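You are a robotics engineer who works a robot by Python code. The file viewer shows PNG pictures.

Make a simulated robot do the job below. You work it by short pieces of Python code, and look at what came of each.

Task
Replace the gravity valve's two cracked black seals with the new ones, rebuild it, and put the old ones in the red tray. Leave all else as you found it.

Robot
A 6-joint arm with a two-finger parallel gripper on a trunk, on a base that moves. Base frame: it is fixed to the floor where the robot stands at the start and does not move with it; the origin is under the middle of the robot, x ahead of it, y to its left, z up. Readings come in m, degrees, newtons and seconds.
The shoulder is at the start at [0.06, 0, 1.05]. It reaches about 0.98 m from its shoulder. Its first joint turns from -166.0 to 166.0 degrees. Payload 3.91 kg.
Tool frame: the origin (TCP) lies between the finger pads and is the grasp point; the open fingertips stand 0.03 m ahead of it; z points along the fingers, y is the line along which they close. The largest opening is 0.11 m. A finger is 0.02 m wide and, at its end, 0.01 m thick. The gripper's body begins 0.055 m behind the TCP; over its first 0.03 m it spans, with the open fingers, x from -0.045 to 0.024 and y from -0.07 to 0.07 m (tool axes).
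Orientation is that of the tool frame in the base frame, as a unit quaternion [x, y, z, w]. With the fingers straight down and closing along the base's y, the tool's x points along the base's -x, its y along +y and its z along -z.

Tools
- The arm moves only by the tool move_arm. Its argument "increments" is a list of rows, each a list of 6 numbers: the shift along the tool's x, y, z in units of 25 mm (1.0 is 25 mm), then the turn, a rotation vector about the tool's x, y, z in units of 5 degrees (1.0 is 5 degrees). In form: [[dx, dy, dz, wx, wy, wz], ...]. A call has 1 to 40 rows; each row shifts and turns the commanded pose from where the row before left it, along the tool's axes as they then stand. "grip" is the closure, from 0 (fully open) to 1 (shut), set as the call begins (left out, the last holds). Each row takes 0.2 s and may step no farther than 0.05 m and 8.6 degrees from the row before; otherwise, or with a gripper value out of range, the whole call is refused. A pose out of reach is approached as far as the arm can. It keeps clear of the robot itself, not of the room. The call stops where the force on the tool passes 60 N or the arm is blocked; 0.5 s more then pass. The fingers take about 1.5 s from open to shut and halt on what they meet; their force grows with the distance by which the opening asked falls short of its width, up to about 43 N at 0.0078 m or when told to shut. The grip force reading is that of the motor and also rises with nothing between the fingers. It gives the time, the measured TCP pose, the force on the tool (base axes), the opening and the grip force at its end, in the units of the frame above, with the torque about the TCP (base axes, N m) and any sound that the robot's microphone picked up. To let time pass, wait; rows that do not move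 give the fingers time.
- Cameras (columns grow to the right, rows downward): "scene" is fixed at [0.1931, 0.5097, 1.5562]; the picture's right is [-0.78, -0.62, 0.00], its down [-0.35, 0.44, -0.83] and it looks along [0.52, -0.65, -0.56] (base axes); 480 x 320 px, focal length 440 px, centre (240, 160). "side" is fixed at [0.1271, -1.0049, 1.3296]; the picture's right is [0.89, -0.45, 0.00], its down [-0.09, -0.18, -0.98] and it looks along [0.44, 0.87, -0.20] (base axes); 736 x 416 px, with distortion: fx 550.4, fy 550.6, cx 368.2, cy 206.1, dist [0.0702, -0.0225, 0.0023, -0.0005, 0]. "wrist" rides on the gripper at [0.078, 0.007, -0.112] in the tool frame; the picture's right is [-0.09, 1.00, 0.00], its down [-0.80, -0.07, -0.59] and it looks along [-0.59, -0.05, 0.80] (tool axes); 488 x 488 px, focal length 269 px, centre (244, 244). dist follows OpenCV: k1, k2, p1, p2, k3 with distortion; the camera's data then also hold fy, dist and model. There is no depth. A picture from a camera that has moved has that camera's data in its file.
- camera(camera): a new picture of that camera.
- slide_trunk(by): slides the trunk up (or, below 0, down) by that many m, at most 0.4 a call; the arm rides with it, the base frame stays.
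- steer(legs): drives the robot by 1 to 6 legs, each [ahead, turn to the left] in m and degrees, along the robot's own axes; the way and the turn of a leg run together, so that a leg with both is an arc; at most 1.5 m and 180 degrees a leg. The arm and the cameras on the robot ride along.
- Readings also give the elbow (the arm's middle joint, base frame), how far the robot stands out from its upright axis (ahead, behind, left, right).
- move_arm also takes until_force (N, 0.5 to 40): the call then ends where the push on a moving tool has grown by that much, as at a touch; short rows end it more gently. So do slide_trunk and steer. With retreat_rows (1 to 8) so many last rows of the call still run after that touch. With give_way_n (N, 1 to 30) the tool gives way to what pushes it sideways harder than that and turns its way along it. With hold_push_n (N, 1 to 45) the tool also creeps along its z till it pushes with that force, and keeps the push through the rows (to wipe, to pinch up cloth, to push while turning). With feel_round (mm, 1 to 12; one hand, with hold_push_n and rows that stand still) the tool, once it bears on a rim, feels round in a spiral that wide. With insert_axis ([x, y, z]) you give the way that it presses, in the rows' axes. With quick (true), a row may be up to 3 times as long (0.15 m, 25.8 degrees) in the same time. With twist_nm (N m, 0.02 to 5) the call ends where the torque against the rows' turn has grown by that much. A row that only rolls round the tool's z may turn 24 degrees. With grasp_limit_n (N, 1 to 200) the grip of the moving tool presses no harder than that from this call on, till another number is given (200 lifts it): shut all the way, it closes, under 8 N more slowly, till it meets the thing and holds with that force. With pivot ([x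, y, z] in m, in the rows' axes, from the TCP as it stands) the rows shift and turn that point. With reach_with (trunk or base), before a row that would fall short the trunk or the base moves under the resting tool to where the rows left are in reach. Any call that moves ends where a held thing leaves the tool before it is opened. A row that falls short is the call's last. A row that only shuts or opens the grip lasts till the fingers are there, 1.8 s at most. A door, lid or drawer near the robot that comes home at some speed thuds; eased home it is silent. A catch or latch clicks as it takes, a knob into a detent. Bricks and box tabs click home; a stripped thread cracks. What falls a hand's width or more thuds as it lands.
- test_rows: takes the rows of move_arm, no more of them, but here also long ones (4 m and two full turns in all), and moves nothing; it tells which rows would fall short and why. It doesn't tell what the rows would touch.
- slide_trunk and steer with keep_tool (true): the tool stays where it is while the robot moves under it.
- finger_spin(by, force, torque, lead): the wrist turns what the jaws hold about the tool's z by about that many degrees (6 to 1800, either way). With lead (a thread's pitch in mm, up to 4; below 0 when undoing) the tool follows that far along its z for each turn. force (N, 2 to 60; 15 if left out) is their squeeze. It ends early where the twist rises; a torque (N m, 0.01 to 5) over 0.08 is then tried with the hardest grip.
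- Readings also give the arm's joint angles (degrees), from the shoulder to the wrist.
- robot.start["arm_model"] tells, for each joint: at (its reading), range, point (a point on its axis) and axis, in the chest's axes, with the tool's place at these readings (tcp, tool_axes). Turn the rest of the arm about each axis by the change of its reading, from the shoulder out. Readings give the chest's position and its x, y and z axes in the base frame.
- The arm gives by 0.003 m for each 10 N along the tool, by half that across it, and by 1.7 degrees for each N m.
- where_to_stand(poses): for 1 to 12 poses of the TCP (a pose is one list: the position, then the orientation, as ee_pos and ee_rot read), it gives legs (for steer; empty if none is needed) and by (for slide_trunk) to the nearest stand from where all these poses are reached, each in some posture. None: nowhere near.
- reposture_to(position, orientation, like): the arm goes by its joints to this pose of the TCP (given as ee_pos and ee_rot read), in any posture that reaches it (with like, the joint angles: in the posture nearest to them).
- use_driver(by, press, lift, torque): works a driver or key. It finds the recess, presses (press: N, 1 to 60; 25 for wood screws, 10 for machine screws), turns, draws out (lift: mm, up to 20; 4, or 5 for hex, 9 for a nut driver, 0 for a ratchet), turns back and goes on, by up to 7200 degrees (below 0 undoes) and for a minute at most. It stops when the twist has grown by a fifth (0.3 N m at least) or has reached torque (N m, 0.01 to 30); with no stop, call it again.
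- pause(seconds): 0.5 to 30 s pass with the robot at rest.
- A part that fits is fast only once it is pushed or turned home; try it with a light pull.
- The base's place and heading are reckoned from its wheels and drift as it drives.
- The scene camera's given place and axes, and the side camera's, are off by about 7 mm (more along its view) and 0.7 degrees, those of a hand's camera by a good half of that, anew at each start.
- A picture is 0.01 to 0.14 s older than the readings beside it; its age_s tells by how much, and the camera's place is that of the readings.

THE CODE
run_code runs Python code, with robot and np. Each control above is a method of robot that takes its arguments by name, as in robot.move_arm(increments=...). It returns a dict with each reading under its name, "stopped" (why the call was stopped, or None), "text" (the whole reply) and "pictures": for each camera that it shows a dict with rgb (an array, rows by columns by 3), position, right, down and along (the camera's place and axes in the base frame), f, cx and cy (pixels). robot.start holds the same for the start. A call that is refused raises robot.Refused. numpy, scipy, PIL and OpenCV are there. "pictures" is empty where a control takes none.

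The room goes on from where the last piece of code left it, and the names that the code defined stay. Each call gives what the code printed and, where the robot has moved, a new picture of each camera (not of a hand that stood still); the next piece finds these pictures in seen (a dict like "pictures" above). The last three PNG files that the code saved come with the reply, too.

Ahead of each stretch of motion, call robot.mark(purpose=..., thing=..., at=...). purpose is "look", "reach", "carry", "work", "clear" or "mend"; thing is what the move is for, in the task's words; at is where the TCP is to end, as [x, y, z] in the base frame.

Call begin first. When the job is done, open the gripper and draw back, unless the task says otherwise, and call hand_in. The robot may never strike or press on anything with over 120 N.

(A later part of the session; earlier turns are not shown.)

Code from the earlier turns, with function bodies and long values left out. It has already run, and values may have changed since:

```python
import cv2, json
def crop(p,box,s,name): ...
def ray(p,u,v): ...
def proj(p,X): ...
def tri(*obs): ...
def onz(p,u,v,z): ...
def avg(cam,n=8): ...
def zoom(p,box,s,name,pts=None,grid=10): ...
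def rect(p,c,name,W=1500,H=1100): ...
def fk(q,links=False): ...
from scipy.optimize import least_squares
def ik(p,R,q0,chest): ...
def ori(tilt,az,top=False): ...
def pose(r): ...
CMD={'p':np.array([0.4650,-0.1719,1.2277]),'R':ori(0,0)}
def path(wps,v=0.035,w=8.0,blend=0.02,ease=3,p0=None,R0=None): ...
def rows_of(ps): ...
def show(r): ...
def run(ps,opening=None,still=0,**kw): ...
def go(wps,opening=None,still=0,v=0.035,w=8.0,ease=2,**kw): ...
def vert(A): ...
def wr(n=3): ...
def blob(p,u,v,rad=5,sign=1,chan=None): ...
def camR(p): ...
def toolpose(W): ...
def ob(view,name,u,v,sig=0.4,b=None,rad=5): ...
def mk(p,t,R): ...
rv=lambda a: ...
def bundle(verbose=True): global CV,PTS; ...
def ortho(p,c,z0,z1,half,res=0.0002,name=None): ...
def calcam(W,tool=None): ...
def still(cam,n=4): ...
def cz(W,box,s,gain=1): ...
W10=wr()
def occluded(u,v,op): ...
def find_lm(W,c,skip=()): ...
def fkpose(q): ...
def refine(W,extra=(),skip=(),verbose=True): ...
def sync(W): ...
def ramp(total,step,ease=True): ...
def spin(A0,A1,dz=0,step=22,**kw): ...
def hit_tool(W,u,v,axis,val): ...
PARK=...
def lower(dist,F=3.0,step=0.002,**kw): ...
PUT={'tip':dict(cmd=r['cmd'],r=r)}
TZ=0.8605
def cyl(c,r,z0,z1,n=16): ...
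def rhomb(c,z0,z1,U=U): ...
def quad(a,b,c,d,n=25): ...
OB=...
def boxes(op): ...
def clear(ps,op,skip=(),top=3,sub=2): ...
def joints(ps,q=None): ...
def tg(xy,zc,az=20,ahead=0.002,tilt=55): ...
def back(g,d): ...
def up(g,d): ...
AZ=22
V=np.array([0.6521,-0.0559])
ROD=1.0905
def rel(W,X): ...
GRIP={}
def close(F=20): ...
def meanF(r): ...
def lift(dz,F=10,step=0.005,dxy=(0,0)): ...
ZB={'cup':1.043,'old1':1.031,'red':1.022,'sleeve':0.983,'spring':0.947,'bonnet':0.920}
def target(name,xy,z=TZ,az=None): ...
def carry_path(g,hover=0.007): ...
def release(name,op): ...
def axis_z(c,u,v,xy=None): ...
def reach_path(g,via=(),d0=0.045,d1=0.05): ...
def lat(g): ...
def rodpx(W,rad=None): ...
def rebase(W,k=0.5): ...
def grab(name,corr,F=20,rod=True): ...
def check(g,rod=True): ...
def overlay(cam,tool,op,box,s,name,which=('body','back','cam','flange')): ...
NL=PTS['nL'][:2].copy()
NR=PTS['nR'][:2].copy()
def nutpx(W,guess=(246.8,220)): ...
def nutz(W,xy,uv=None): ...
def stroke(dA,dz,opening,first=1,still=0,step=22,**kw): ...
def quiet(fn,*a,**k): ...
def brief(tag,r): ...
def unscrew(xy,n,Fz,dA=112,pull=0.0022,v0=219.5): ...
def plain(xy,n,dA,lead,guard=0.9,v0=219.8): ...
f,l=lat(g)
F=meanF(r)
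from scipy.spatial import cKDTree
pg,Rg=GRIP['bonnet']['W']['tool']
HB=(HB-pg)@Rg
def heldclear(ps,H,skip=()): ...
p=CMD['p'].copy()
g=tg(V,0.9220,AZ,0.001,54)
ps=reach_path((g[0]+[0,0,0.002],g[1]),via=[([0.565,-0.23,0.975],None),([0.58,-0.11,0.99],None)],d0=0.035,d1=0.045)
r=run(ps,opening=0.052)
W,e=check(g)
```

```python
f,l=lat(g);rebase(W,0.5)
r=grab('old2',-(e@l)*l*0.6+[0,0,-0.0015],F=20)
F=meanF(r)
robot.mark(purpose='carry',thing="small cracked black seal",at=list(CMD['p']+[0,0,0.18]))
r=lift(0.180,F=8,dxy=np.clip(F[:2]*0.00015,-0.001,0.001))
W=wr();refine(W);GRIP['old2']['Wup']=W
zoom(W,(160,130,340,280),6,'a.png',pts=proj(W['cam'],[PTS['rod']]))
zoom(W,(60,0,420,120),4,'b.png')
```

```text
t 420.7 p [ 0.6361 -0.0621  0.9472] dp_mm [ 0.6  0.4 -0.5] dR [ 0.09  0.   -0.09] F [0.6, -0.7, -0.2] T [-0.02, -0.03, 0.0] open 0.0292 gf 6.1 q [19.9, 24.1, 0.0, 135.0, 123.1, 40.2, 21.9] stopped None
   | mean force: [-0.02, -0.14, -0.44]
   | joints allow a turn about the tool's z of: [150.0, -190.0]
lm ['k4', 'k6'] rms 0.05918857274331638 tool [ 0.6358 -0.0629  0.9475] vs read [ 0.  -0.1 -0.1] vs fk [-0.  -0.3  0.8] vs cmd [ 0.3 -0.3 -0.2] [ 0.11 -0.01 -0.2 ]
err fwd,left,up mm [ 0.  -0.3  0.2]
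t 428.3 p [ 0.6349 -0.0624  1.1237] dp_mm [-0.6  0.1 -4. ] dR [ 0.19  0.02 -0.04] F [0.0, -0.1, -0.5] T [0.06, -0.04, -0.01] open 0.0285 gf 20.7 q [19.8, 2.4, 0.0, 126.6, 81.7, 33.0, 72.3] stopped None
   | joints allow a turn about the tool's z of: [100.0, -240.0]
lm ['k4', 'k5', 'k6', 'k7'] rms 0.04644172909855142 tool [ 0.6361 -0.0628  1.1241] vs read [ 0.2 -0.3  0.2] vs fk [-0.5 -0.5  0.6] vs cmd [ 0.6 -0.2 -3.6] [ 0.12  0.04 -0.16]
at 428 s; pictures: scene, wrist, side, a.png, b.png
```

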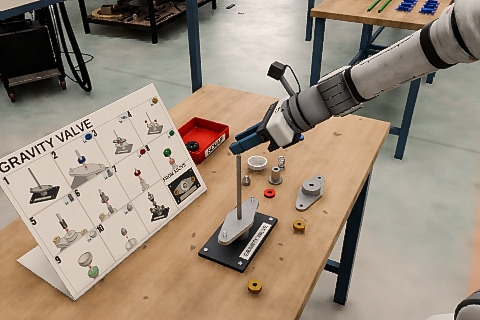

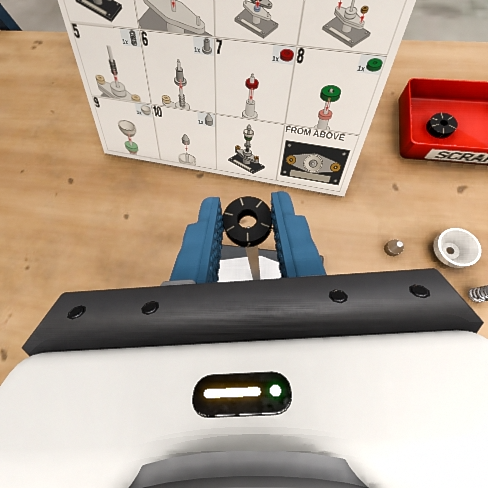

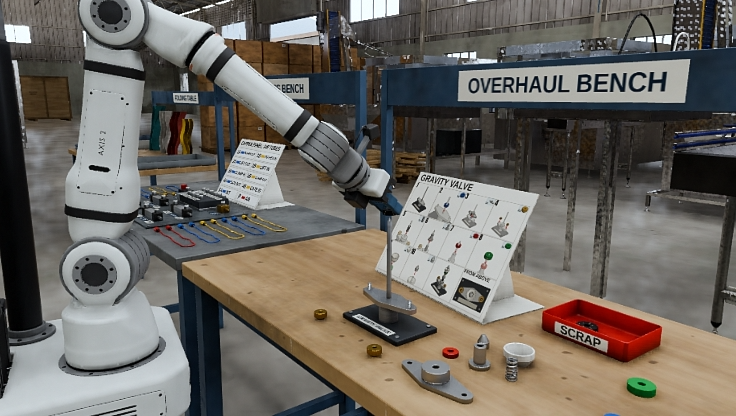

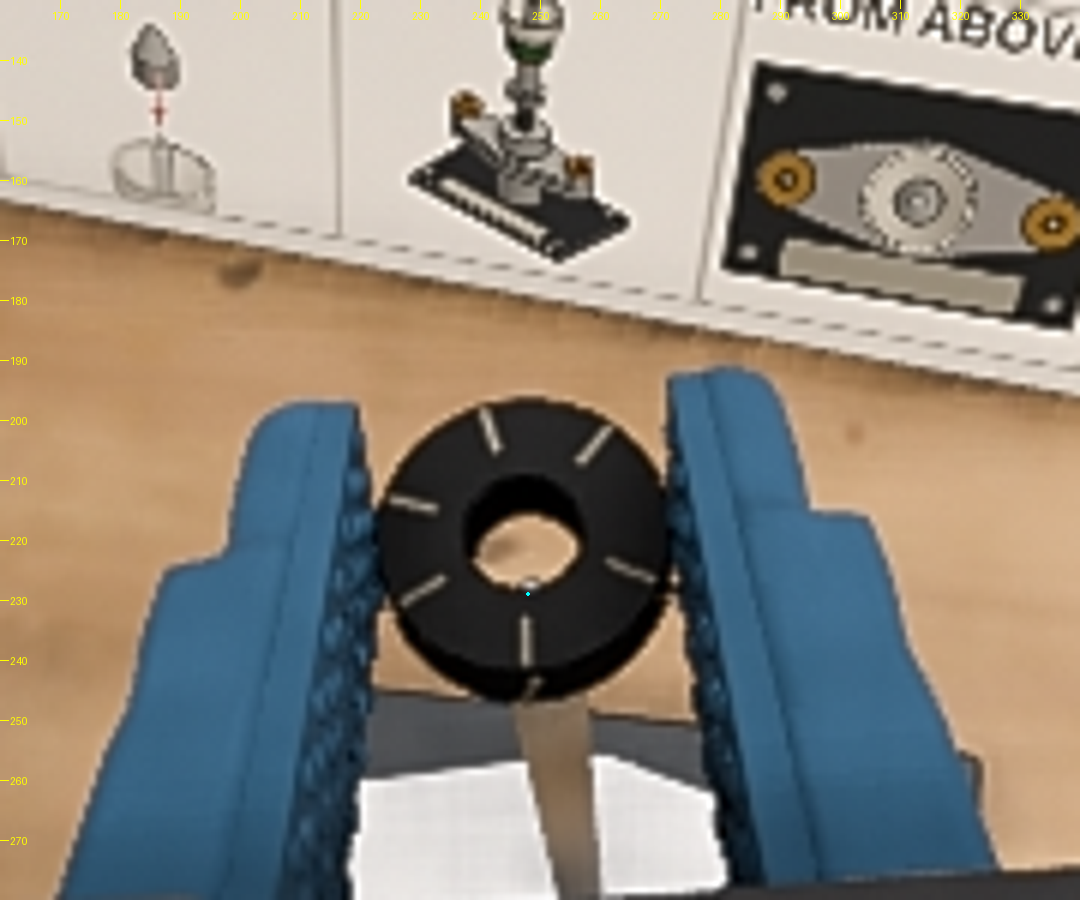

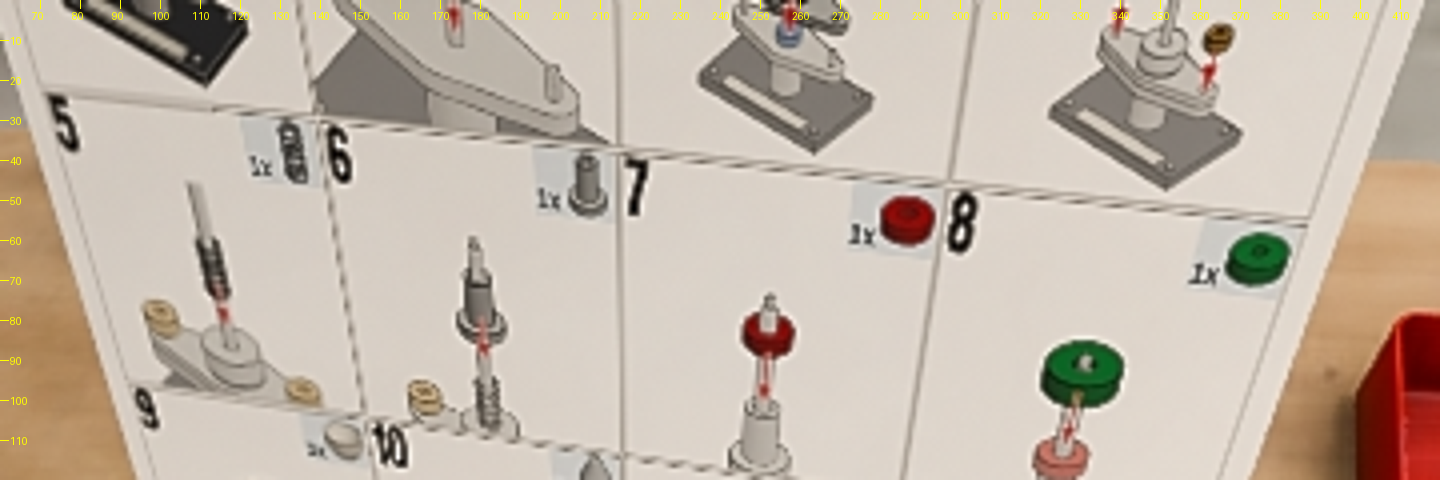

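```python
del OB['old2'];OB['old1']=cyl([0.9955,-0.262],0.021,TZ,TZ+0.015);rebase(W,0.5)
g=tg([0.996,-0.327],TZ+0.007,-3,0.001,46);p=CMD['p'].copy()
ps=path([(p+[0.0,-0.006,0.012],None,0.012),(p+[0.015,-0.05,0.012],None,0.035),([0.76,-0.23,1.08],None),([0.93,-0.32,0.985],g[1]),(g[0]+[-0.004,0,0.04],g[1]),(g[0]+[0,0,0.006],g[1],0.018)],v=0.042,ease=3)
clear(ps,0.03,top=4);clear(ps[-1:]+[g],0.04,top=4,sub=1);joints(ps+[g])
print(robot.test_rows(increments=rows_of(ps+[g]))['text'])
Sn=still('scene');print('blue',onz(Sn,299,135.8,0.8705),onz(W10['cam'],46,284,0.8705),'green',onz(Sn,258.5,129.4,0.8735),PTS['green'])
zoom(W10,(20,260,80,310),12,'a.png')
```

```text
clear [('table_f', np.float64(12.6), 'ftip1', 18), ('tray', np.float64(13.6), 'fing1', 18), ('rod', np.float64(13.8), 'ftip-1', 0), ('old1', np.float64(17.4), 'ftip-1', 18), ('table', np.float64(31.3), 'fing1', 18), ('cup', np.float64(86.3), 'back', 18)] rows 19
clear [('table_f', np.float64(6.6), 'ftip1', 1), ('tray', np.float64(8.1), 'fing1', 1), ('old1', np.float64(12.4), 'ftip-1', 1), ('table', np.float64(25.3), 'fing1', 1), ('cup', np.float64(83.0), 'back', 1), ('tip', np.float64(112.9), 'wrist', 1)] rows 2
q min [20.  2.  0. 28. 28. 28. 73.] max [ 31.  77.   0. 126.  81.  42. 141.] end [ 25.  77.   0.  28.  28.  34. 141.] maxstep 13.0 err 0.0
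every row is in reach
blue [ 0.7792 -0.5069  0.8705] [ 0.7744 -0.5006  0.8705] green [ 0.8972 -0.4584  0.8735] [ 0.8971 -0.458   0.8736]
at 428 s; pictures: scene, wrist, side, a.png
```

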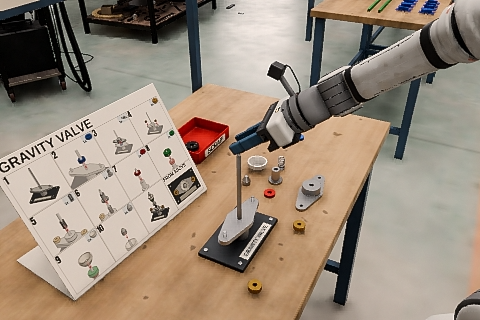

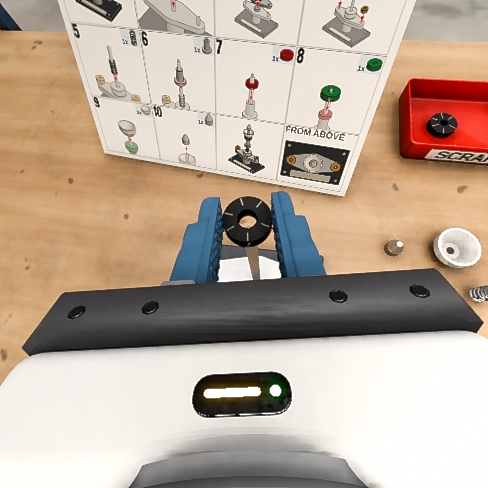

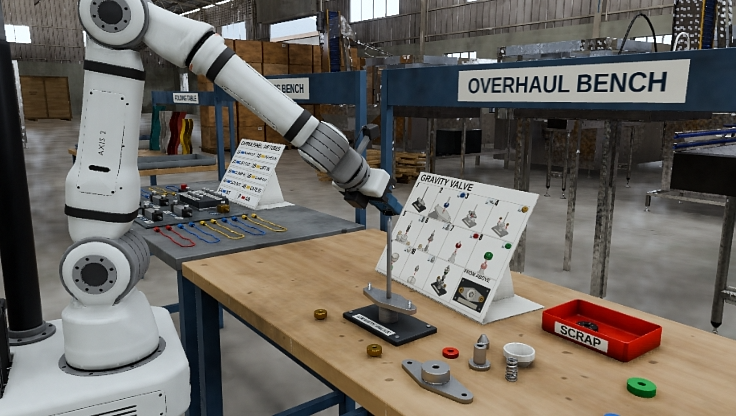

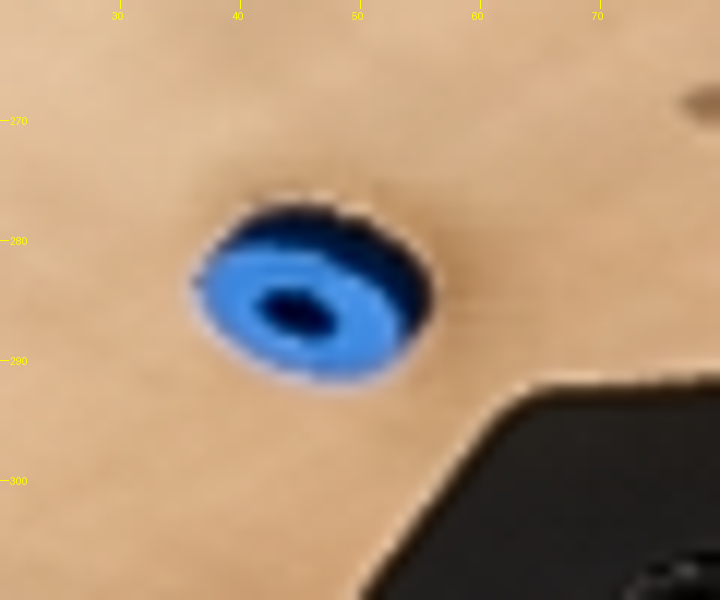

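```python
BLUE=onz(W10['cam'],44.8,286,0.8705)[:2];print(BLUE)
robot.mark(purpose='carry',thing="small cracked black seal",at=list(g[0]))
r=run(ps)
r=lower(0.014)
r=run([],opening=0.042,still=1)
W=wr();refine(W)
```

```text
[ 0.7775 -0.5067]
t 432.6 p [ 0.9814 -0.3267  0.8988] dp_mm [-0.6 -0.4 -2.3] dR [-0.13 -0.05  0.08] F [0.0, 0.1, -0.1] T [0.02, -0.01, 0.03] open 0.0285 gf 20.9 q [24.6, 76.8, 0.0, 28.6, 28.3, 33.9, 140.4] stopped None
   | joints allow a turn about the tool's z of: [30.0, -310.0]
t 434.1 p [ 0.9826 -0.3259  0.895 ] dp_mm [0.6 0.4 7.9] dR [-0.13 -0.05  0.08] F [-0.6, 0.4, 1.3] T [-0.01, -0.03, 0.01] open 0.0285 gf 20.5 q [24.5, 77.2, 0.0, 28.6, 28.5, 33.6, 140.2] stopped stopped in row 5: the force on the tool changed by as much as was asked; the commanded pose now lies on the row's line, as far along as the tool got
   | joints allow a turn about the tool's z of: [30.0, -310.0]
   | stopped in row 5: the force on the tool changed by as much as was asked; the commanded pose now lies on the row's line, as far along as the tool got
   touch z 0.8949
t 435.0 p [ 0.9818 -0.3273  0.8941] dp_mm [-0.2 -1.  -0.8] dR [-0.13 -0.05  0.08] F [-0.5, 0.2, 0.7] T [-0.01, 0.01, -0.02] open 0.0425 gf 0.1 q [24.5, 77.3, 0.0, 28.5, 28.5, 33.6, 140.3] stopped None
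   | mean force: [-0.07, 0.12, 0.65]
   | joints allow a turn about the tool's z of: [30.0, -310.0]
lm [] rms None tool [ 0.9819 -0.3269  0.8942] vs read [0. 0. 0.] vs fk [-0.2 -1.8  0.2] vs cmd [-0.1 -0.6 -0.6] [-0.16 -0.03  0.07]
at 435 s; pictures: scene, wrist, side
```

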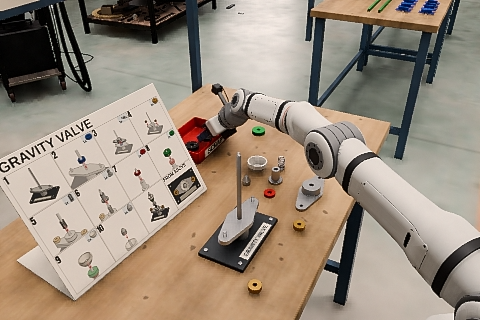

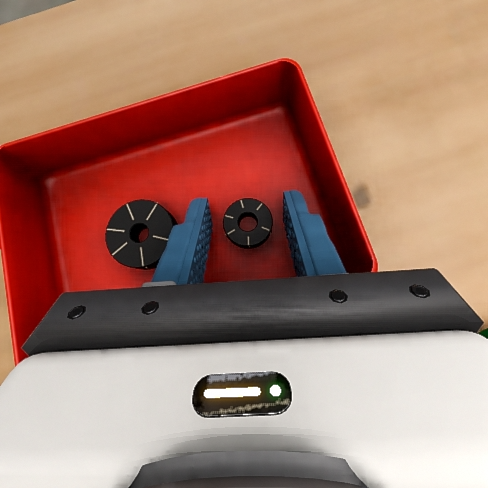

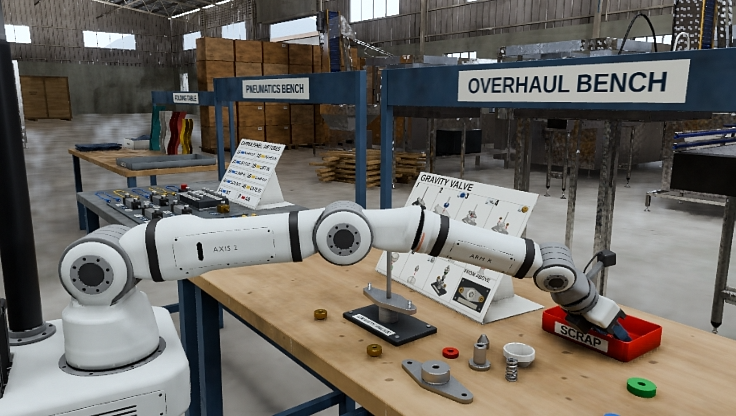

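```python
GREEN=PTS['green'][:2].copy()
OB['blue']=cyl(BLUE,0.015,TZ,TZ+0.010);OB['green']=cyl(GREEN,0.021,TZ,TZ+0.013)
g=tg(BLUE,TZ+0.002,0,0.001,54);p=CMD['p'].copy()
ps=path([(p+[-0.012,0,0.055],None,0.02),([0.88,-0.39,0.975],None),([0.75,-0.50,0.94],g[1]),(back(g,0.012)[0]+[0,0,0.012],g[1],0.02)],v=0.042,ease=3)
clear(ps,0.046,top=4);joints(ps+[g])
robot.mark(purpose='reach',thing="new blue seal",at=list(g[0]))
r=run(ps,opening=0.046)
W=wr();refine(W)
zoom(W,(160,130,340,280),6,'a.png',pts=proj(W['cam'],[[*BLUE,0.8705]]))
```

```text
clear [('tray', np.float64(7.8), 'fing1', 0), ('table_f', np.float64(8.0), 'ftip1', 0), ('old1', np.float64(9.4), 'ftip-1', 0), ('blue', np.float64(14.4), 'ftip1', 14), ('table', np.float64(26.8), 'fing1', 0), ('green', np.float64(65.7), 'ftip1', 8)] rows 15
q min [25. 54.  0. 29. 28. 30. 71.] max [ 49.  77.   0.  71.  79.  38. 140.] end [48. 61.  0. 68. 79. 38. 71.] maxstep 11.0 err 0.0
t 438.4 p [ 0.7499 -0.5088  0.906 ] dp_mm [-0.2 -2.1 -0.8] dR [ 0.    0.41 -0.26] F [0.2, -0.1, 0.0] T [0.0, 0.01, 0.02] open 0.0466 gf 0.3 q [48.6, 58.4, 0.0, 69.8, 77.4, 38.2, 72.1] stopped None
   | joints allow a turn about the tool's z of: [100.0, -240.0]
lm ['k7'] rms 0.08147469394361354 tool [ 0.749  -0.508   0.9066] vs read [-0.3  0.7  0.2] vs fk [-1.3 -1.3 -0.1] vs cmd [-1.1 -1.3 -0.2] [ 0.02  0.36 -0.18]
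at 438 s; pictures: scene, wrist, side, a.png
```

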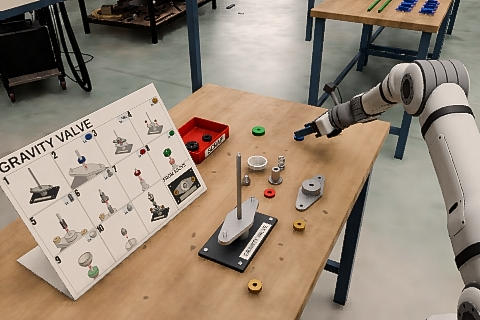

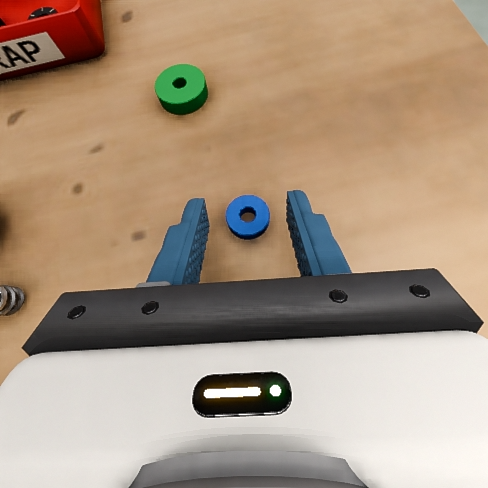

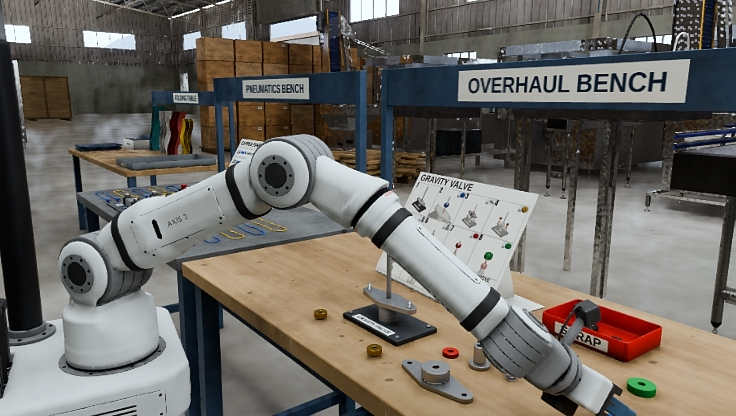

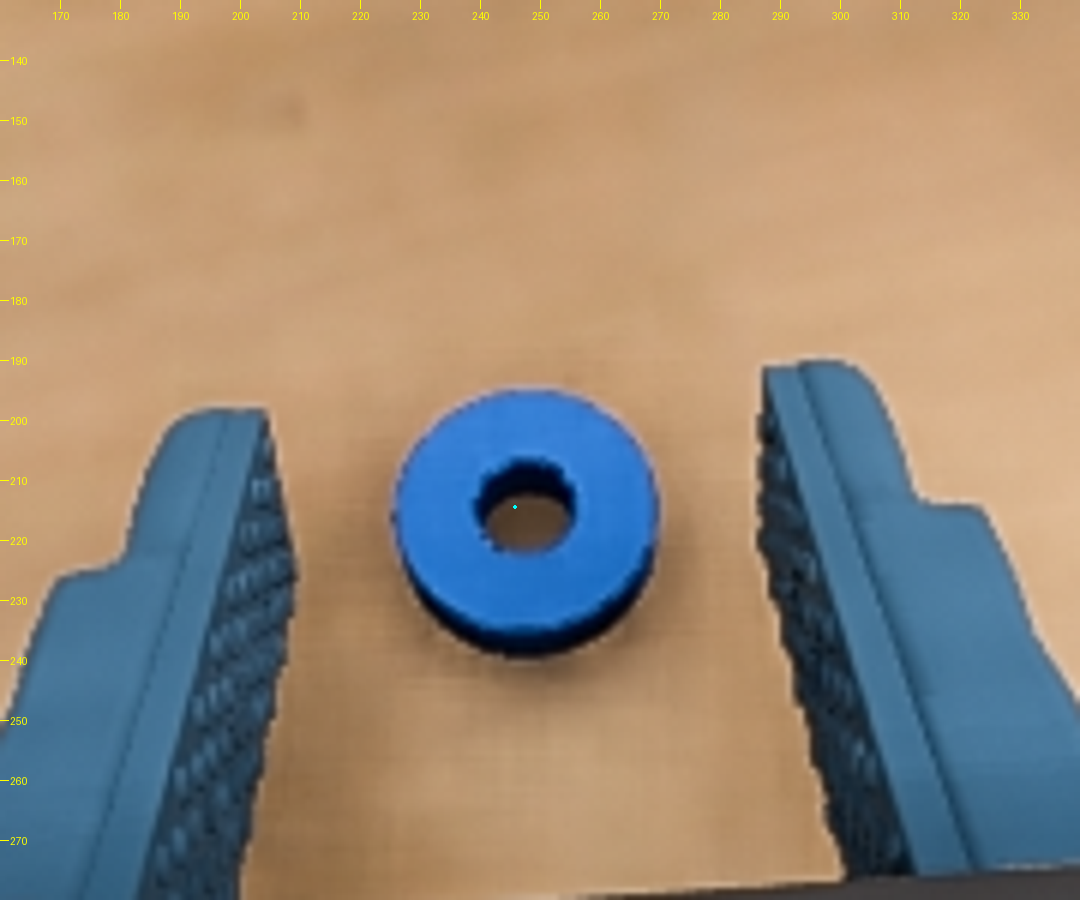

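```python
from scipy.ndimage import map_coordinates
def fitcircle(W,c0,z,r0,arc=(0,360),span=0.0016,cam=None,show=None):
    """fit a level circle at height z to the strongest colour edge near a guess; arc is measured from the hand's forward direction"""
    cam=cam or W['cam'];img=cv2.GaussianBlur(W['rgb'].astype(np.float32),(0,0),0.6);c=np.array(c0[:2],float);r=r0
    a0=np.arctan2(*(-cam['down'][[1,0]]))
    an=a0+np.radians(np.arange(arc[0],arc[1],6.));D=np.stack([np.cos(an),np.sin(an)],1)
    for it in range(3):
        s=np.linspace(-span,span,33);P=[];wt=[]
        for d in D:
            X=np.c_[c+np.outer(r+s,d),np.full(len(s),z)];uv=proj(cam,X)-0.5
            pr=np.stack([map_coordinates(img[...,k],[uv[:,1],uv[:,0]],order=1) for k in range(3)],1)
            gr=np.linalg.norm(np.gradient(pr,axis=0),axis=1);i=np.argmax(gr);m=(np.abs(np.arange(len(s))-i)<=4)*np.clip(gr-0.5*gr[i],0,None)
            P.append(c+(r+(s*m).sum()/m.sum())*d);wt.append(min(gr[i],4))
        P=np.array(P);wt=np.array(wt)/4
        so=least_squares(lambda x:(np.linalg.norm(P-x[:2],axis=1)-x[2])*1000*wt,[*c,r],loss='cauchy',f_scale=0.15,x_scale=0.001);c,r=so.x[:2],so.x[2];span=min(span,0.001)
    print('circle',c,'r mm',round(r*1000,2),'med res',np.median(np.abs(so.fun)).round(2))
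    return c,r
c0=onz(W['cam'],247.6,214.6,0.8705)
c,_=fitcircle(W,c0,0.8705,0.0057);c2,_=fitcircle(W,c0,0.8705,0.0148,arc=(-100,100))
BLUE=(c+c2)/2;GREEN=onz(W['cam'],179.7,82.5,0.8735)[:2];print(GREEN)
g=tg(BLUE,TZ+0.002,0,0.001,54);rebase(W,1.0)
ps=path([(g[0]+[0,0,0.006],g[1]),g],v=0.006,ease=1)
r=run(ps,until_force=4)
W=wr();refine(W);c,_=fitcircle(W,BLUE,0.8705,0.0057)
e=W['tool'][0]-tg(c,TZ+0.002,0,0.001,54)[0];print('err',e*1000)
zoom(W,(160,130,340,280),6,'a.png',pts=proj(W['cam'],[[*c,0.8705]]))
```

```text
circle [ 0.7773 -0.508 ] r mm 5.57 med res 0.11
circle [ 0.7771 -0.5078] r mm 14.87 med res 0.08
[ 0.8962 -0.4606]
t 439.9 p [ 0.7603 -0.5087  0.8877] dp_mm [ 0.9 -0.8 -0. ] dR [ 0.    0.41 -0.26] F [-0.5, 0.3, -0.7] T [0.04, 0.02, 0.0] open 0.0466 gf 0.0 q [47.9, 61.2, 0.0, 67.3, 78.0, 37.5, 71.9] stopped None
   | joints allow a turn about the tool's z of: [100.0, -240.0]
lm [] rms None tool [ 0.7602 -0.5087  0.8877] vs read [0. 0. 0.] vs fk [-0.9 -1.8  0.7] vs cmd [ 0.8 -0.8 -0. ] [-0.02  0.37 -0.26]
circle [ 0.7776 -0.509 ] r mm 5.66 med res 0.16
err [ 0.3925  0.2927 -0.0262]
at 440 s; pictures: scene, wrist, side, a.png
```

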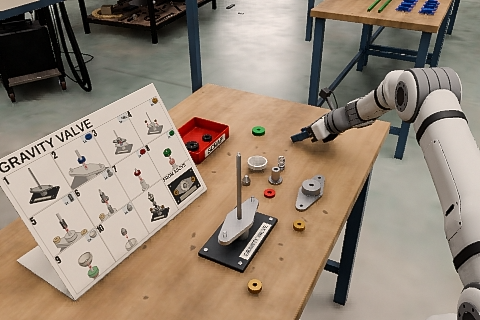

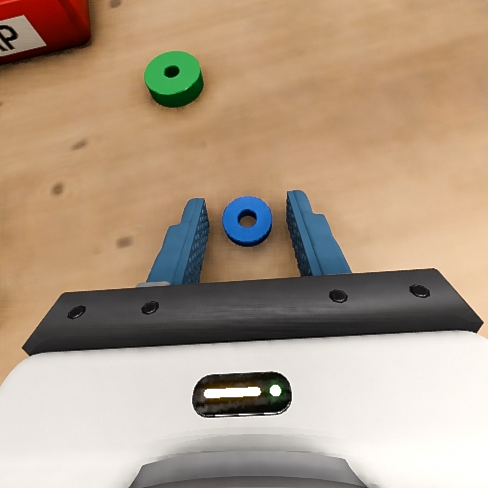

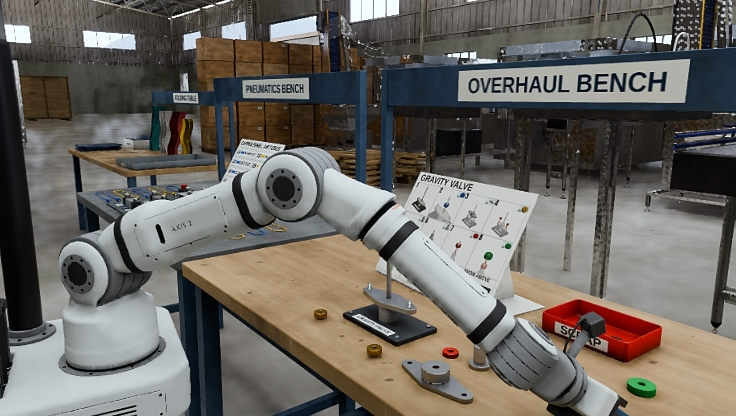

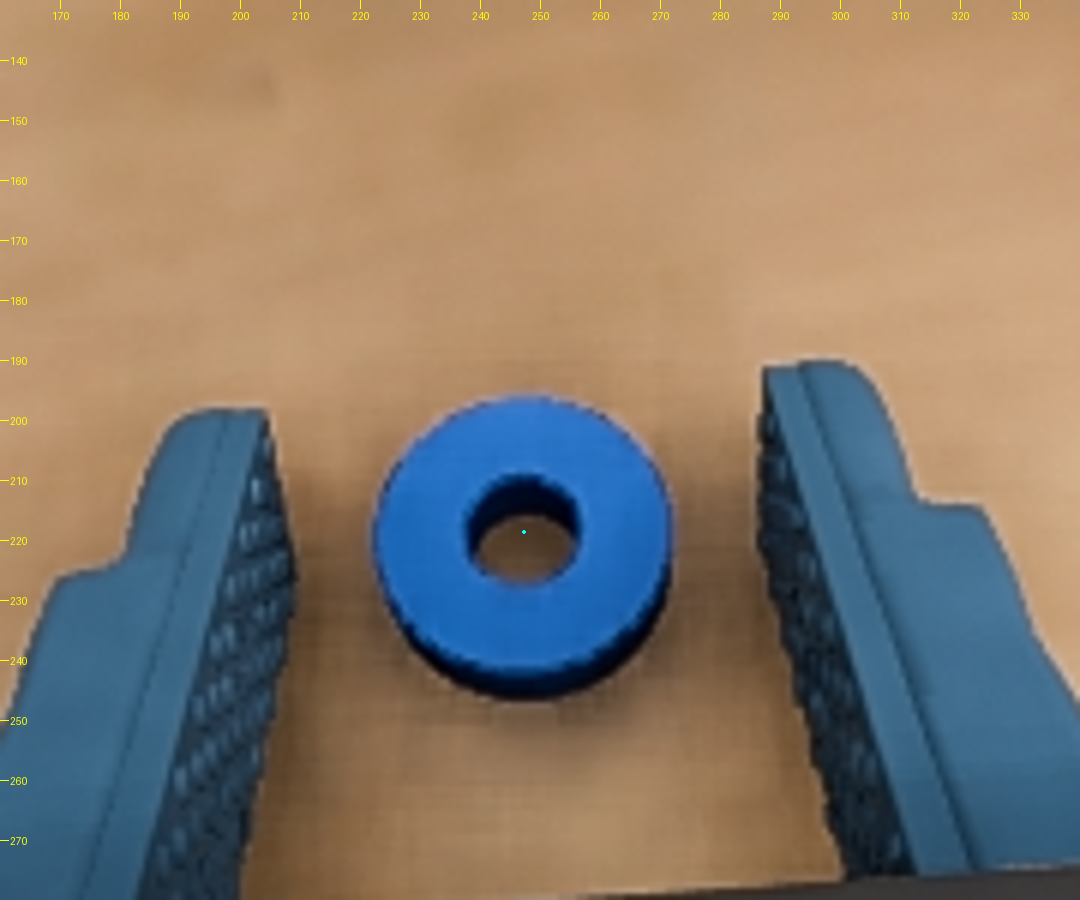

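```python
HOLD={}
def inhand(name,W,c,zb,h):
    p,R=W['tool'];HOLD[name]=dict(b=R.T@(np.array([*c,zb])-p),ax=R.T@np.array([0,0,1.]),h=h,R=CMD['R'].copy(),W=W)
    print(name,'bottom in tool',HOLD[name]['b'])
def over(name,xy,z,az=AZ):
    H=HOLD[name];R=H['R'];a0=np.degrees(np.arctan2(R[1,2],R[0,2]));R=rv([0,0,np.radians(az-a0)])@R
    return np.array([*xy,z])-R@H['b'],R
def part_err(name,W,xy):
    p,R=W['tool'];X=p+R@HOLD[name]['b'];e=X[:2]-xy;print(name,'bottom at',X,'xy err mm',(e*1000).round(1),'lean deg',np.degrees((R@HOLD[name]['ax'])[:2]).round(2));return np.array([*e,0]),X[2]
r=close(28);W=wr();refine(W);c,_=fitcircle(W,c,0.8705,0.0057);inhand('blue',W,c,TZ,0.010)
del OB['blue']
def to_rod(name,hover=0.008,az=AZ):
    g=over(name,V,ROD+hover,az);p=CMD['p'].copy();d=g[0]-p;d[2]=0;d/=np.linalg.norm(d)
    return g,path([(p+[0,0,0.055],None,0.022),(g[0]-d*0.11+[0,0,0.005],g[1]),(g[0]-d*0.025+[0,0,0.012],g[1],0.035),(g[0]+[0,0,0.002],g[1],0.012)],v=0.042,ease=3)
g,ps=to_rod('blue');clear(ps,0.029,top=3);joints(ps)
robot.mark(purpose='carry',thing="new blue seal",at=list(over('blue',V,0.920)[0]))
r=run(ps)
W=wr();refine(W);e,zb=part_err('blue',W,V)
zoom(W,(180,170,320,285),8,'a.png',pts=proj(W['cam'],[PTS['rod'],W['tool'][0]+W['tool'][1]@(HOLD['blue']['b']+0.01*HOLD['blue']['ax'])]+[[*V,z] for z in (1.06,1.03,1.0,0.96,0.92)]))
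```

```text
t 441.2 p [ 0.7605 -0.509   0.8877] dp_mm [ 1.1 -1.1 -0. ] dR [ 0.31 -0.1  -0.1 ] F [-0.4, 0.6, 0.1] T [0.05, 0.05, 0.0] open 0.0292 gf 25.0 q [48.0, 61.4, 0.0, 67.1, 78.5, 37.9, 71.7] stopped None
   | mean force: [-0.17, 0.12, 0.08]
   | joints allow a turn about the tool's z of: [100.0, -240.0]
lm [] rms None tool [ 0.761  -0.5085  0.888 ] vs read [0. 0. 0.] vs fk [-0.5 -1.1  1. ] vs cmd [ 1.5 -0.6  0.2] [ 0.34 -0.08 -0.17]
circle [ 0.7786 -0.5086] r mm 5.57 med res 0.13
blue bottom in tool [-0.0119  0.0002  0.0304]
clear [('table_f', np.float64(3.5), 'ftip1', 0), ('rod', np.float64(14.1), 'ftip-1', 18), ('table', np.float64(19.4), 'fing1', 0), ('spring', np.float64(81.2), 'ftip-1', 6), ('green', np.float64(89.8), 'ftip-1', 0)] rows 20
q min [20.  2.  0. 68. 74. 33. 67.] max [ 48.  61.   0. 126.  81.  43.  75.] end [ 20.   2.   0. 126.  81.  33.  73.] maxstep 6.0 err 0.0
t 445.4 p [ 0.6368 -0.0608  1.1275] dp_mm [ 1.1  1.5 -0.5] dR [ 0.02 -0.17 -0.13] F [-0.3, 0.0, 0.4] T [0.0, 0.04, 0.03] open 0.0292 gf 24.9 q [19.4, 2.1, 0.0, 126.4, 81.4, 32.6, 72.9] stopped None
   | joints allow a turn about the tool's z of: [100.0, -240.0]
lm ['k4', 'k5', 'k6', 'k7'] rms 0.057456014659188585 tool [ 0.6374 -0.0608  1.1273] vs read [-0.3 -0.1 -0.6] vs fk [-0.2 -0.5  0.5] vs cmd [ 1.7  1.5 -0.6] [-0.08 -0.11 -0.17]
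blue bottom at [ 0.6538 -0.0545  1.0999] xy err mm [1.7 1.4] lean deg [-0.17  0.43]
at 445 s; pictures: scene, wrist, side, a.png
```

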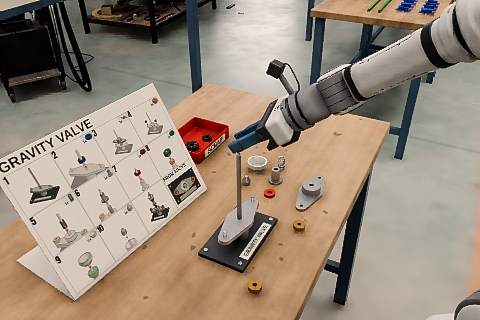

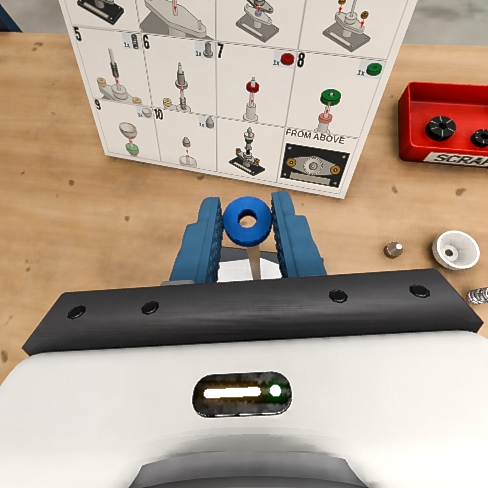

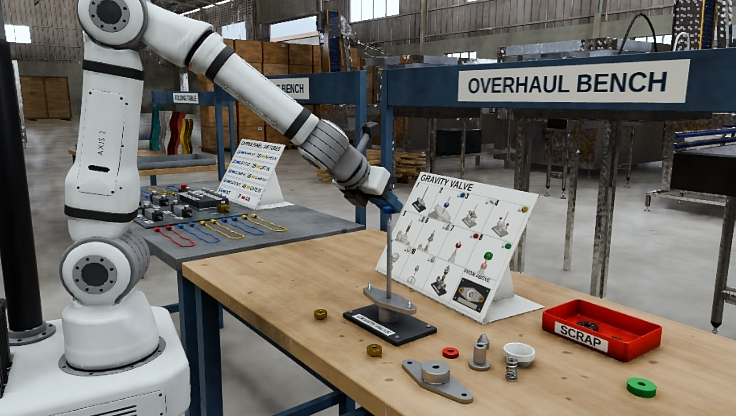

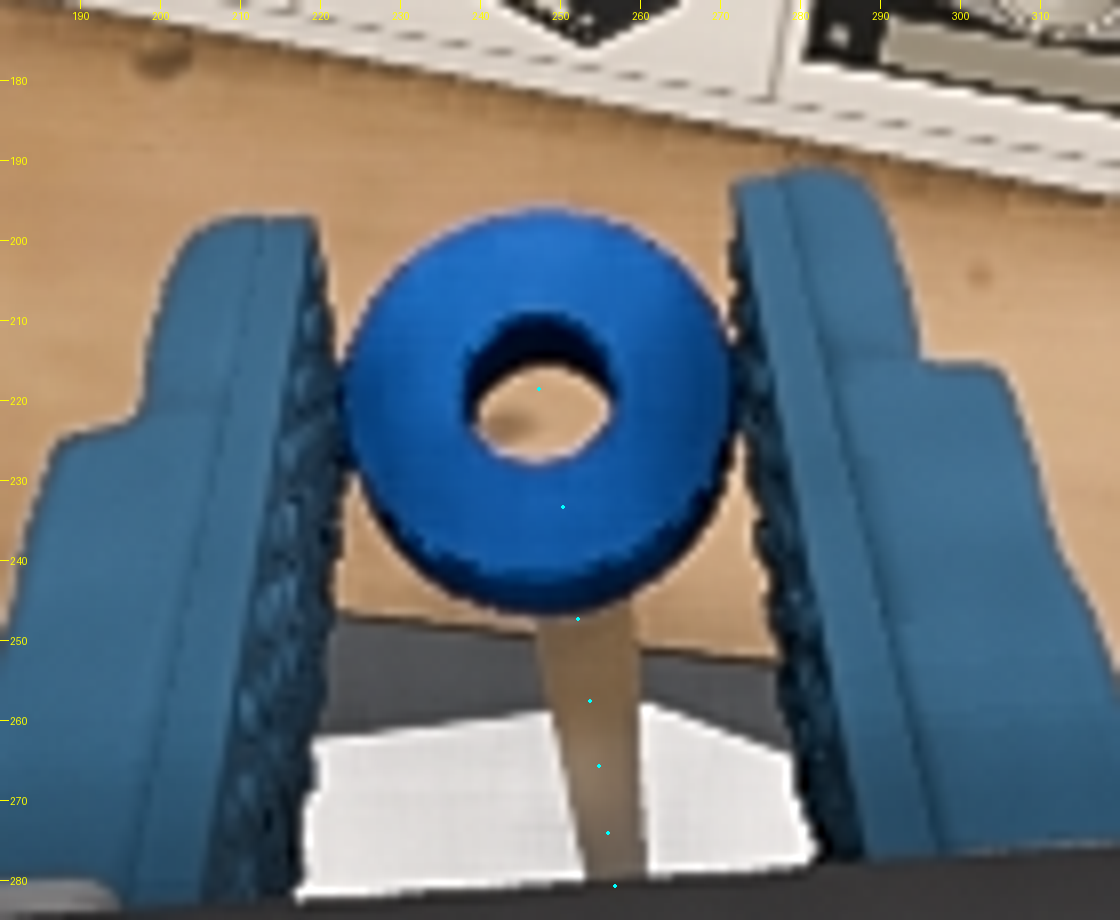

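```python
LB=np.array([np.sin(np.radians(AZ)),-np.cos(np.radians(AZ)),0])*0.0004
def slide_down(e,dist,F=8,slow=0.008,extra=0.005,W=None):
    """shift by -e, sink by dist (slowly over the last part) and on by extra, until a touch"""
    p=CMD['p'].copy()-e;R=CMD['R'].copy()
    ds=[0.002,0.005,0.008,0.012]
    n=int(np.ceil((dist-slow-ds[-1])/0.005));ds+=list(np.linspace(ds[-1],dist-slow,n+1)[1:]) if n>0 else []
    ds+=list(np.arange(ds[-1]+0.002,dist+extra+1e-6,0.002))
    r=run([(p-[0,0,d],R) for d in ds],until_force=F)
    if r['stopped']:
        zf=fkpose(r['joint angles'])[0][2];CMD['p']=np.array([p[0],p[1],(zf+r['ee_pos'][2])/2]);print('   rows',len(ds))
    return r
rebase(W,1.0)
r=slide_down(e-LB,zb-0.920)
W=wr();refine(W);part_err('blue',W,V)
zoom(W,(160,150,340,285),6,'a.png')
ortho(still('scene'),V,0.89,0.98,0.05,res=0.0001,name='b.png')
```

```text
Traceback (most recent call last):
  File "code69", line 14, in <module>
    r=slide_down(e-LB,zb-0.920)
  File "code69", line 9, in slide_down
    r=run([(p-[0,0,d],R) for d in ds],until_force=F)
  File "code7", line 38, in run
    r=robot.move_arm(increments=rows,**kw);LOG.append(r)
Refused: the rows must be a list of 1 to 40 entries
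at 445 s; pictures: none, as the robot has not moved
```

```python
def slide_down(e,dist,F=8,slow=0.008,extra=0.005):
    p=CMD['p'].copy()-e;R=CMD['R'].copy()
    ds=[0.002,0.005,0.008,0.012]
    n=int(np.ceil((dist-slow-ds[-1])/0.0075));ds+=list(np.linspace(ds[-1],dist-slow,n+1)[1:]) if n>0 else []
    ds+=list(np.arange(ds[-1]+0.002,dist+extra+1e-6,0.002))
    r=run([(p-[0,0,d],R) for d in ds],until_force=F)
    if r['stopped']:
        zf=fkpose(r['joint angles'])[0][2];CMD['p']=np.array([p[0],p[1],(zf+r['ee_pos'][2])/2]);print('   rows',len(ds))
    return r
r=slide_down(e-LB,zb-0.920)
W=wr();refine(W);part_err('blue',W,V)
zoom(W,(160,150,340,285),6,'a.png')
ortho(still('scene'),V,0.89,0.98,0.05,res=0.0001,name='b.png')
```

```text
t 453.4 p [ 0.6366 -0.0633  0.9575] dp_mm [ 0.8 -0.7 14. ] dR [-0.08  0.07 -0.03] F [0.2, 0.2, -0.5] T [0.04, 0.05, -0.01] open 0.0292 gf 25.0 q [19.9, 22.4, 0.0, 134.9, 121.5, 39.2, 23.9] stopped stopped in row 27: the force on the tool changed by as much as was asked; the commanded pose now lies on the row's line, as far along as the tool got
   | joints allow a turn about the tool's z of: [140.0, -190.0]
   | stopped in row 27: the force on the tool changed by as much as was asked; the commanded pose now lies on the row's line, as far along as the tool got
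   rows 32
lm ['k4', 'k6'] rms 0.0737761194420629 tool [ 0.636  -0.0635  0.9585] vs read [ 0.1 -0.1  0.4] vs fk [ 0.1 -0.5  0.6] vs cmd [ 0.3 -0.9  0.8] [-0.05 -0.04 -0.15]
blue bottom at [ 0.6525 -0.0572  0.931 ] xy err mm [ 0.4 -1.3] lean deg [-0.1   0.39]
at 453 s; pictures: scene, wrist, side, a.png, b.png
```

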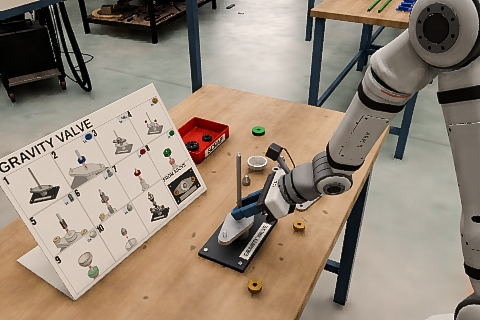

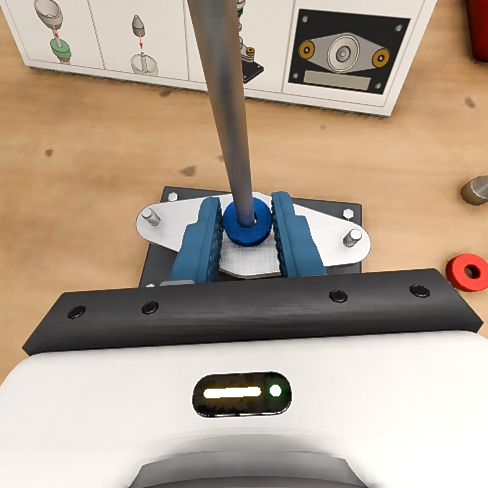

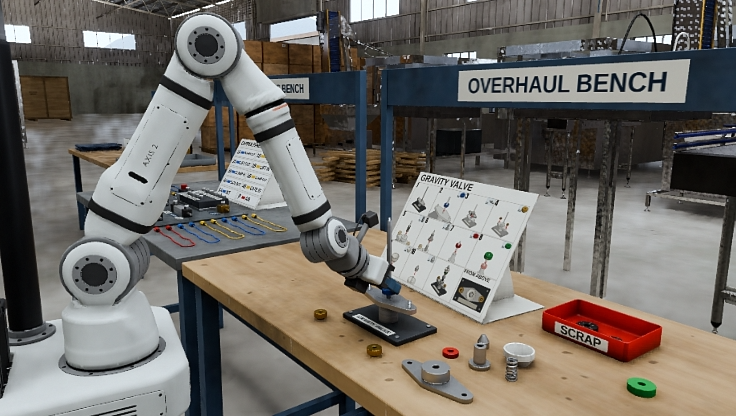

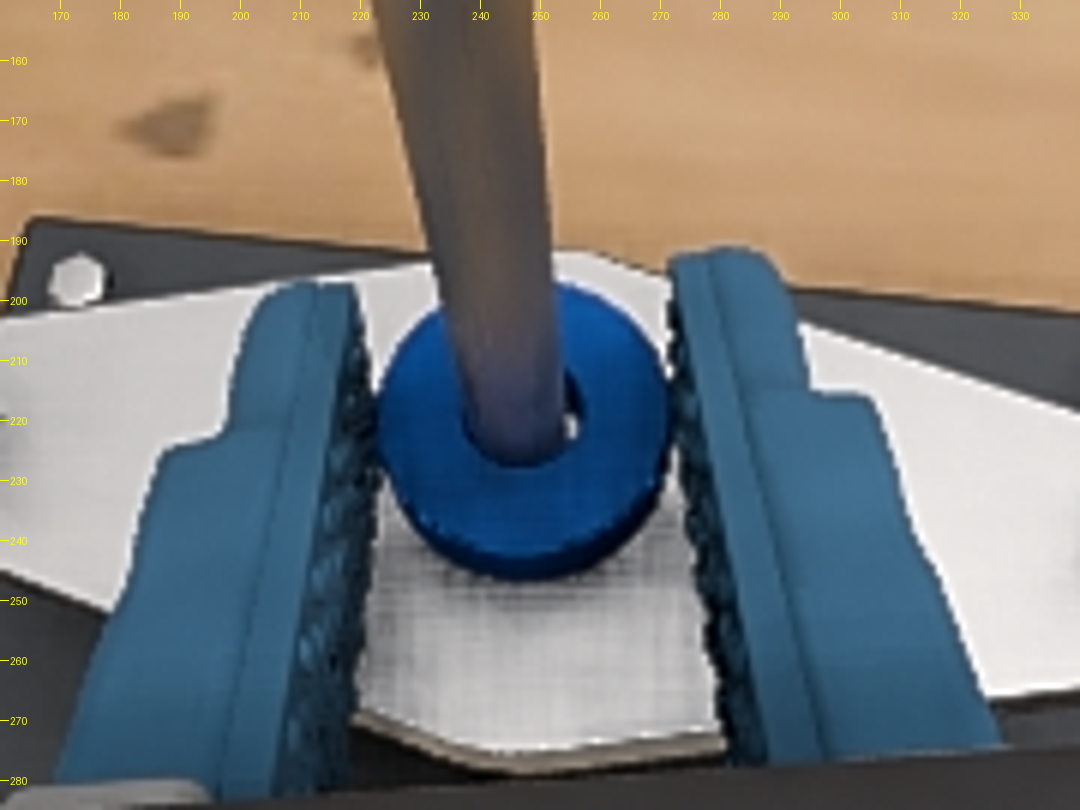

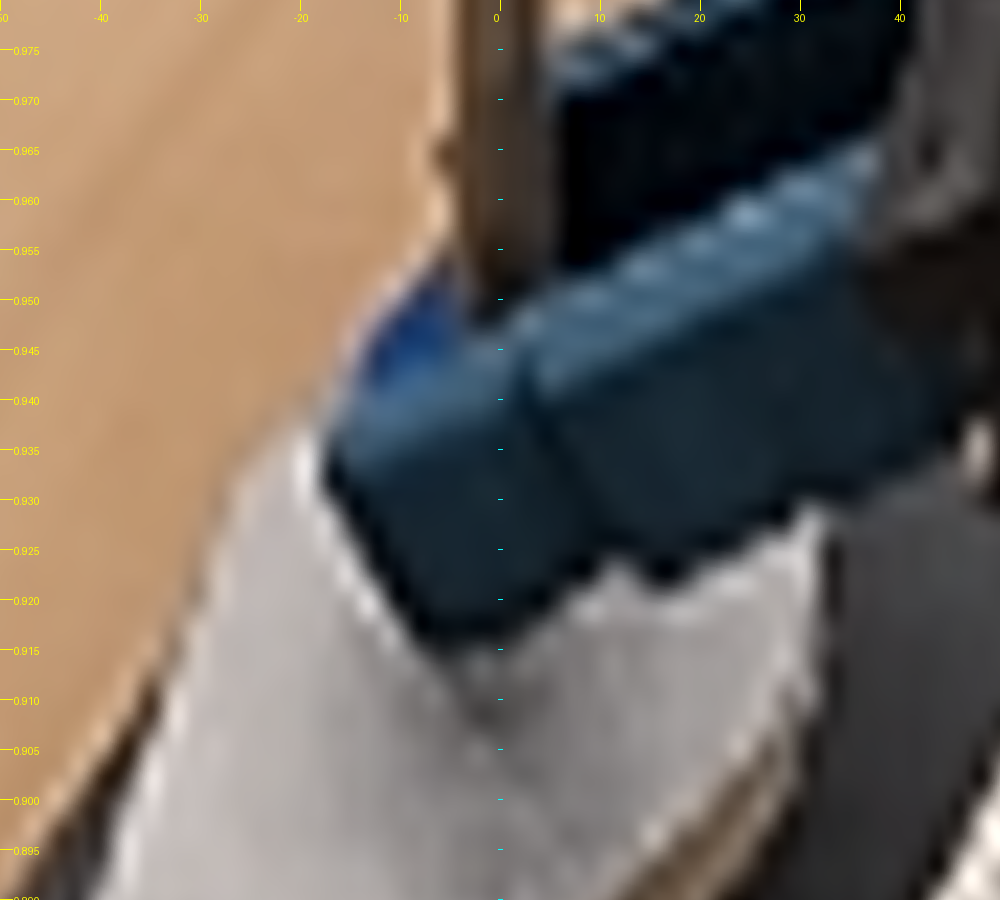

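```python
def seat(e,dist,F=8,step=0.002):
    p=CMD['p'].copy()-e;R=CMD['R'].copy();ds=np.arange(0.001,dist+1e-6,step)
    r=run([(p-[0,0,d],R) for d in ds],until_force=F)
    if r['stopped']:
        zf=fkpose(r['joint angles'])[0][2];CMD['p']=np.array([p[0],p[1],(zf+r['ee_pos'][2])/2]);print('   rows',len(ds))
    return r
r=seat(np.array([0.0002,-0.0009,0]),0.018,F=8)
W=wr();refine(W);part_err('blue',W,V)
zoom(W,(160,150,340,285),6,'a.png')
```

```text
t 455.7 p [ 0.6354 -0.0609  0.9471] dp_mm [-0.2  0.8  6.4] dR [ 0.07 -0.42 -0.13] F [-1.0, 0.1, 0.9] T [0.01, 0.01, -0.01] open 0.0292 gf 25.1 q [19.9, 24.1, 0.0, 135.3, 124.1, 40.8, 20.8] stopped stopped in row 9: the force on the tool changed by as much as was asked; the commanded pose now lies on the row's line, as far along as the tool got
   | joints allow a turn about the tool's z of: [150.0, -190.0]
   | stopped in row 9: the force on the tool changed by as much as was asked; the commanded pose now lies on the row's line, as far along as the tool got
   rows 9
lm ['k4', 'k6'] rms 0.05838953071674878 tool [ 0.6358 -0.0622  0.9478] vs read [ 0.1 -0.6  0.2] vs fk [0.1 0.2 0.3] vs cmd [ 0.2 -0.5  0.5] [ 0.02 -0.52 -0.23]
blue bottom at [ 0.6524 -0.0559  0.9204] xy err mm [0.3 0. ] lean deg [-0.57  0.32]
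at 456 s; pictures: scene, wrist, side, a.png
```

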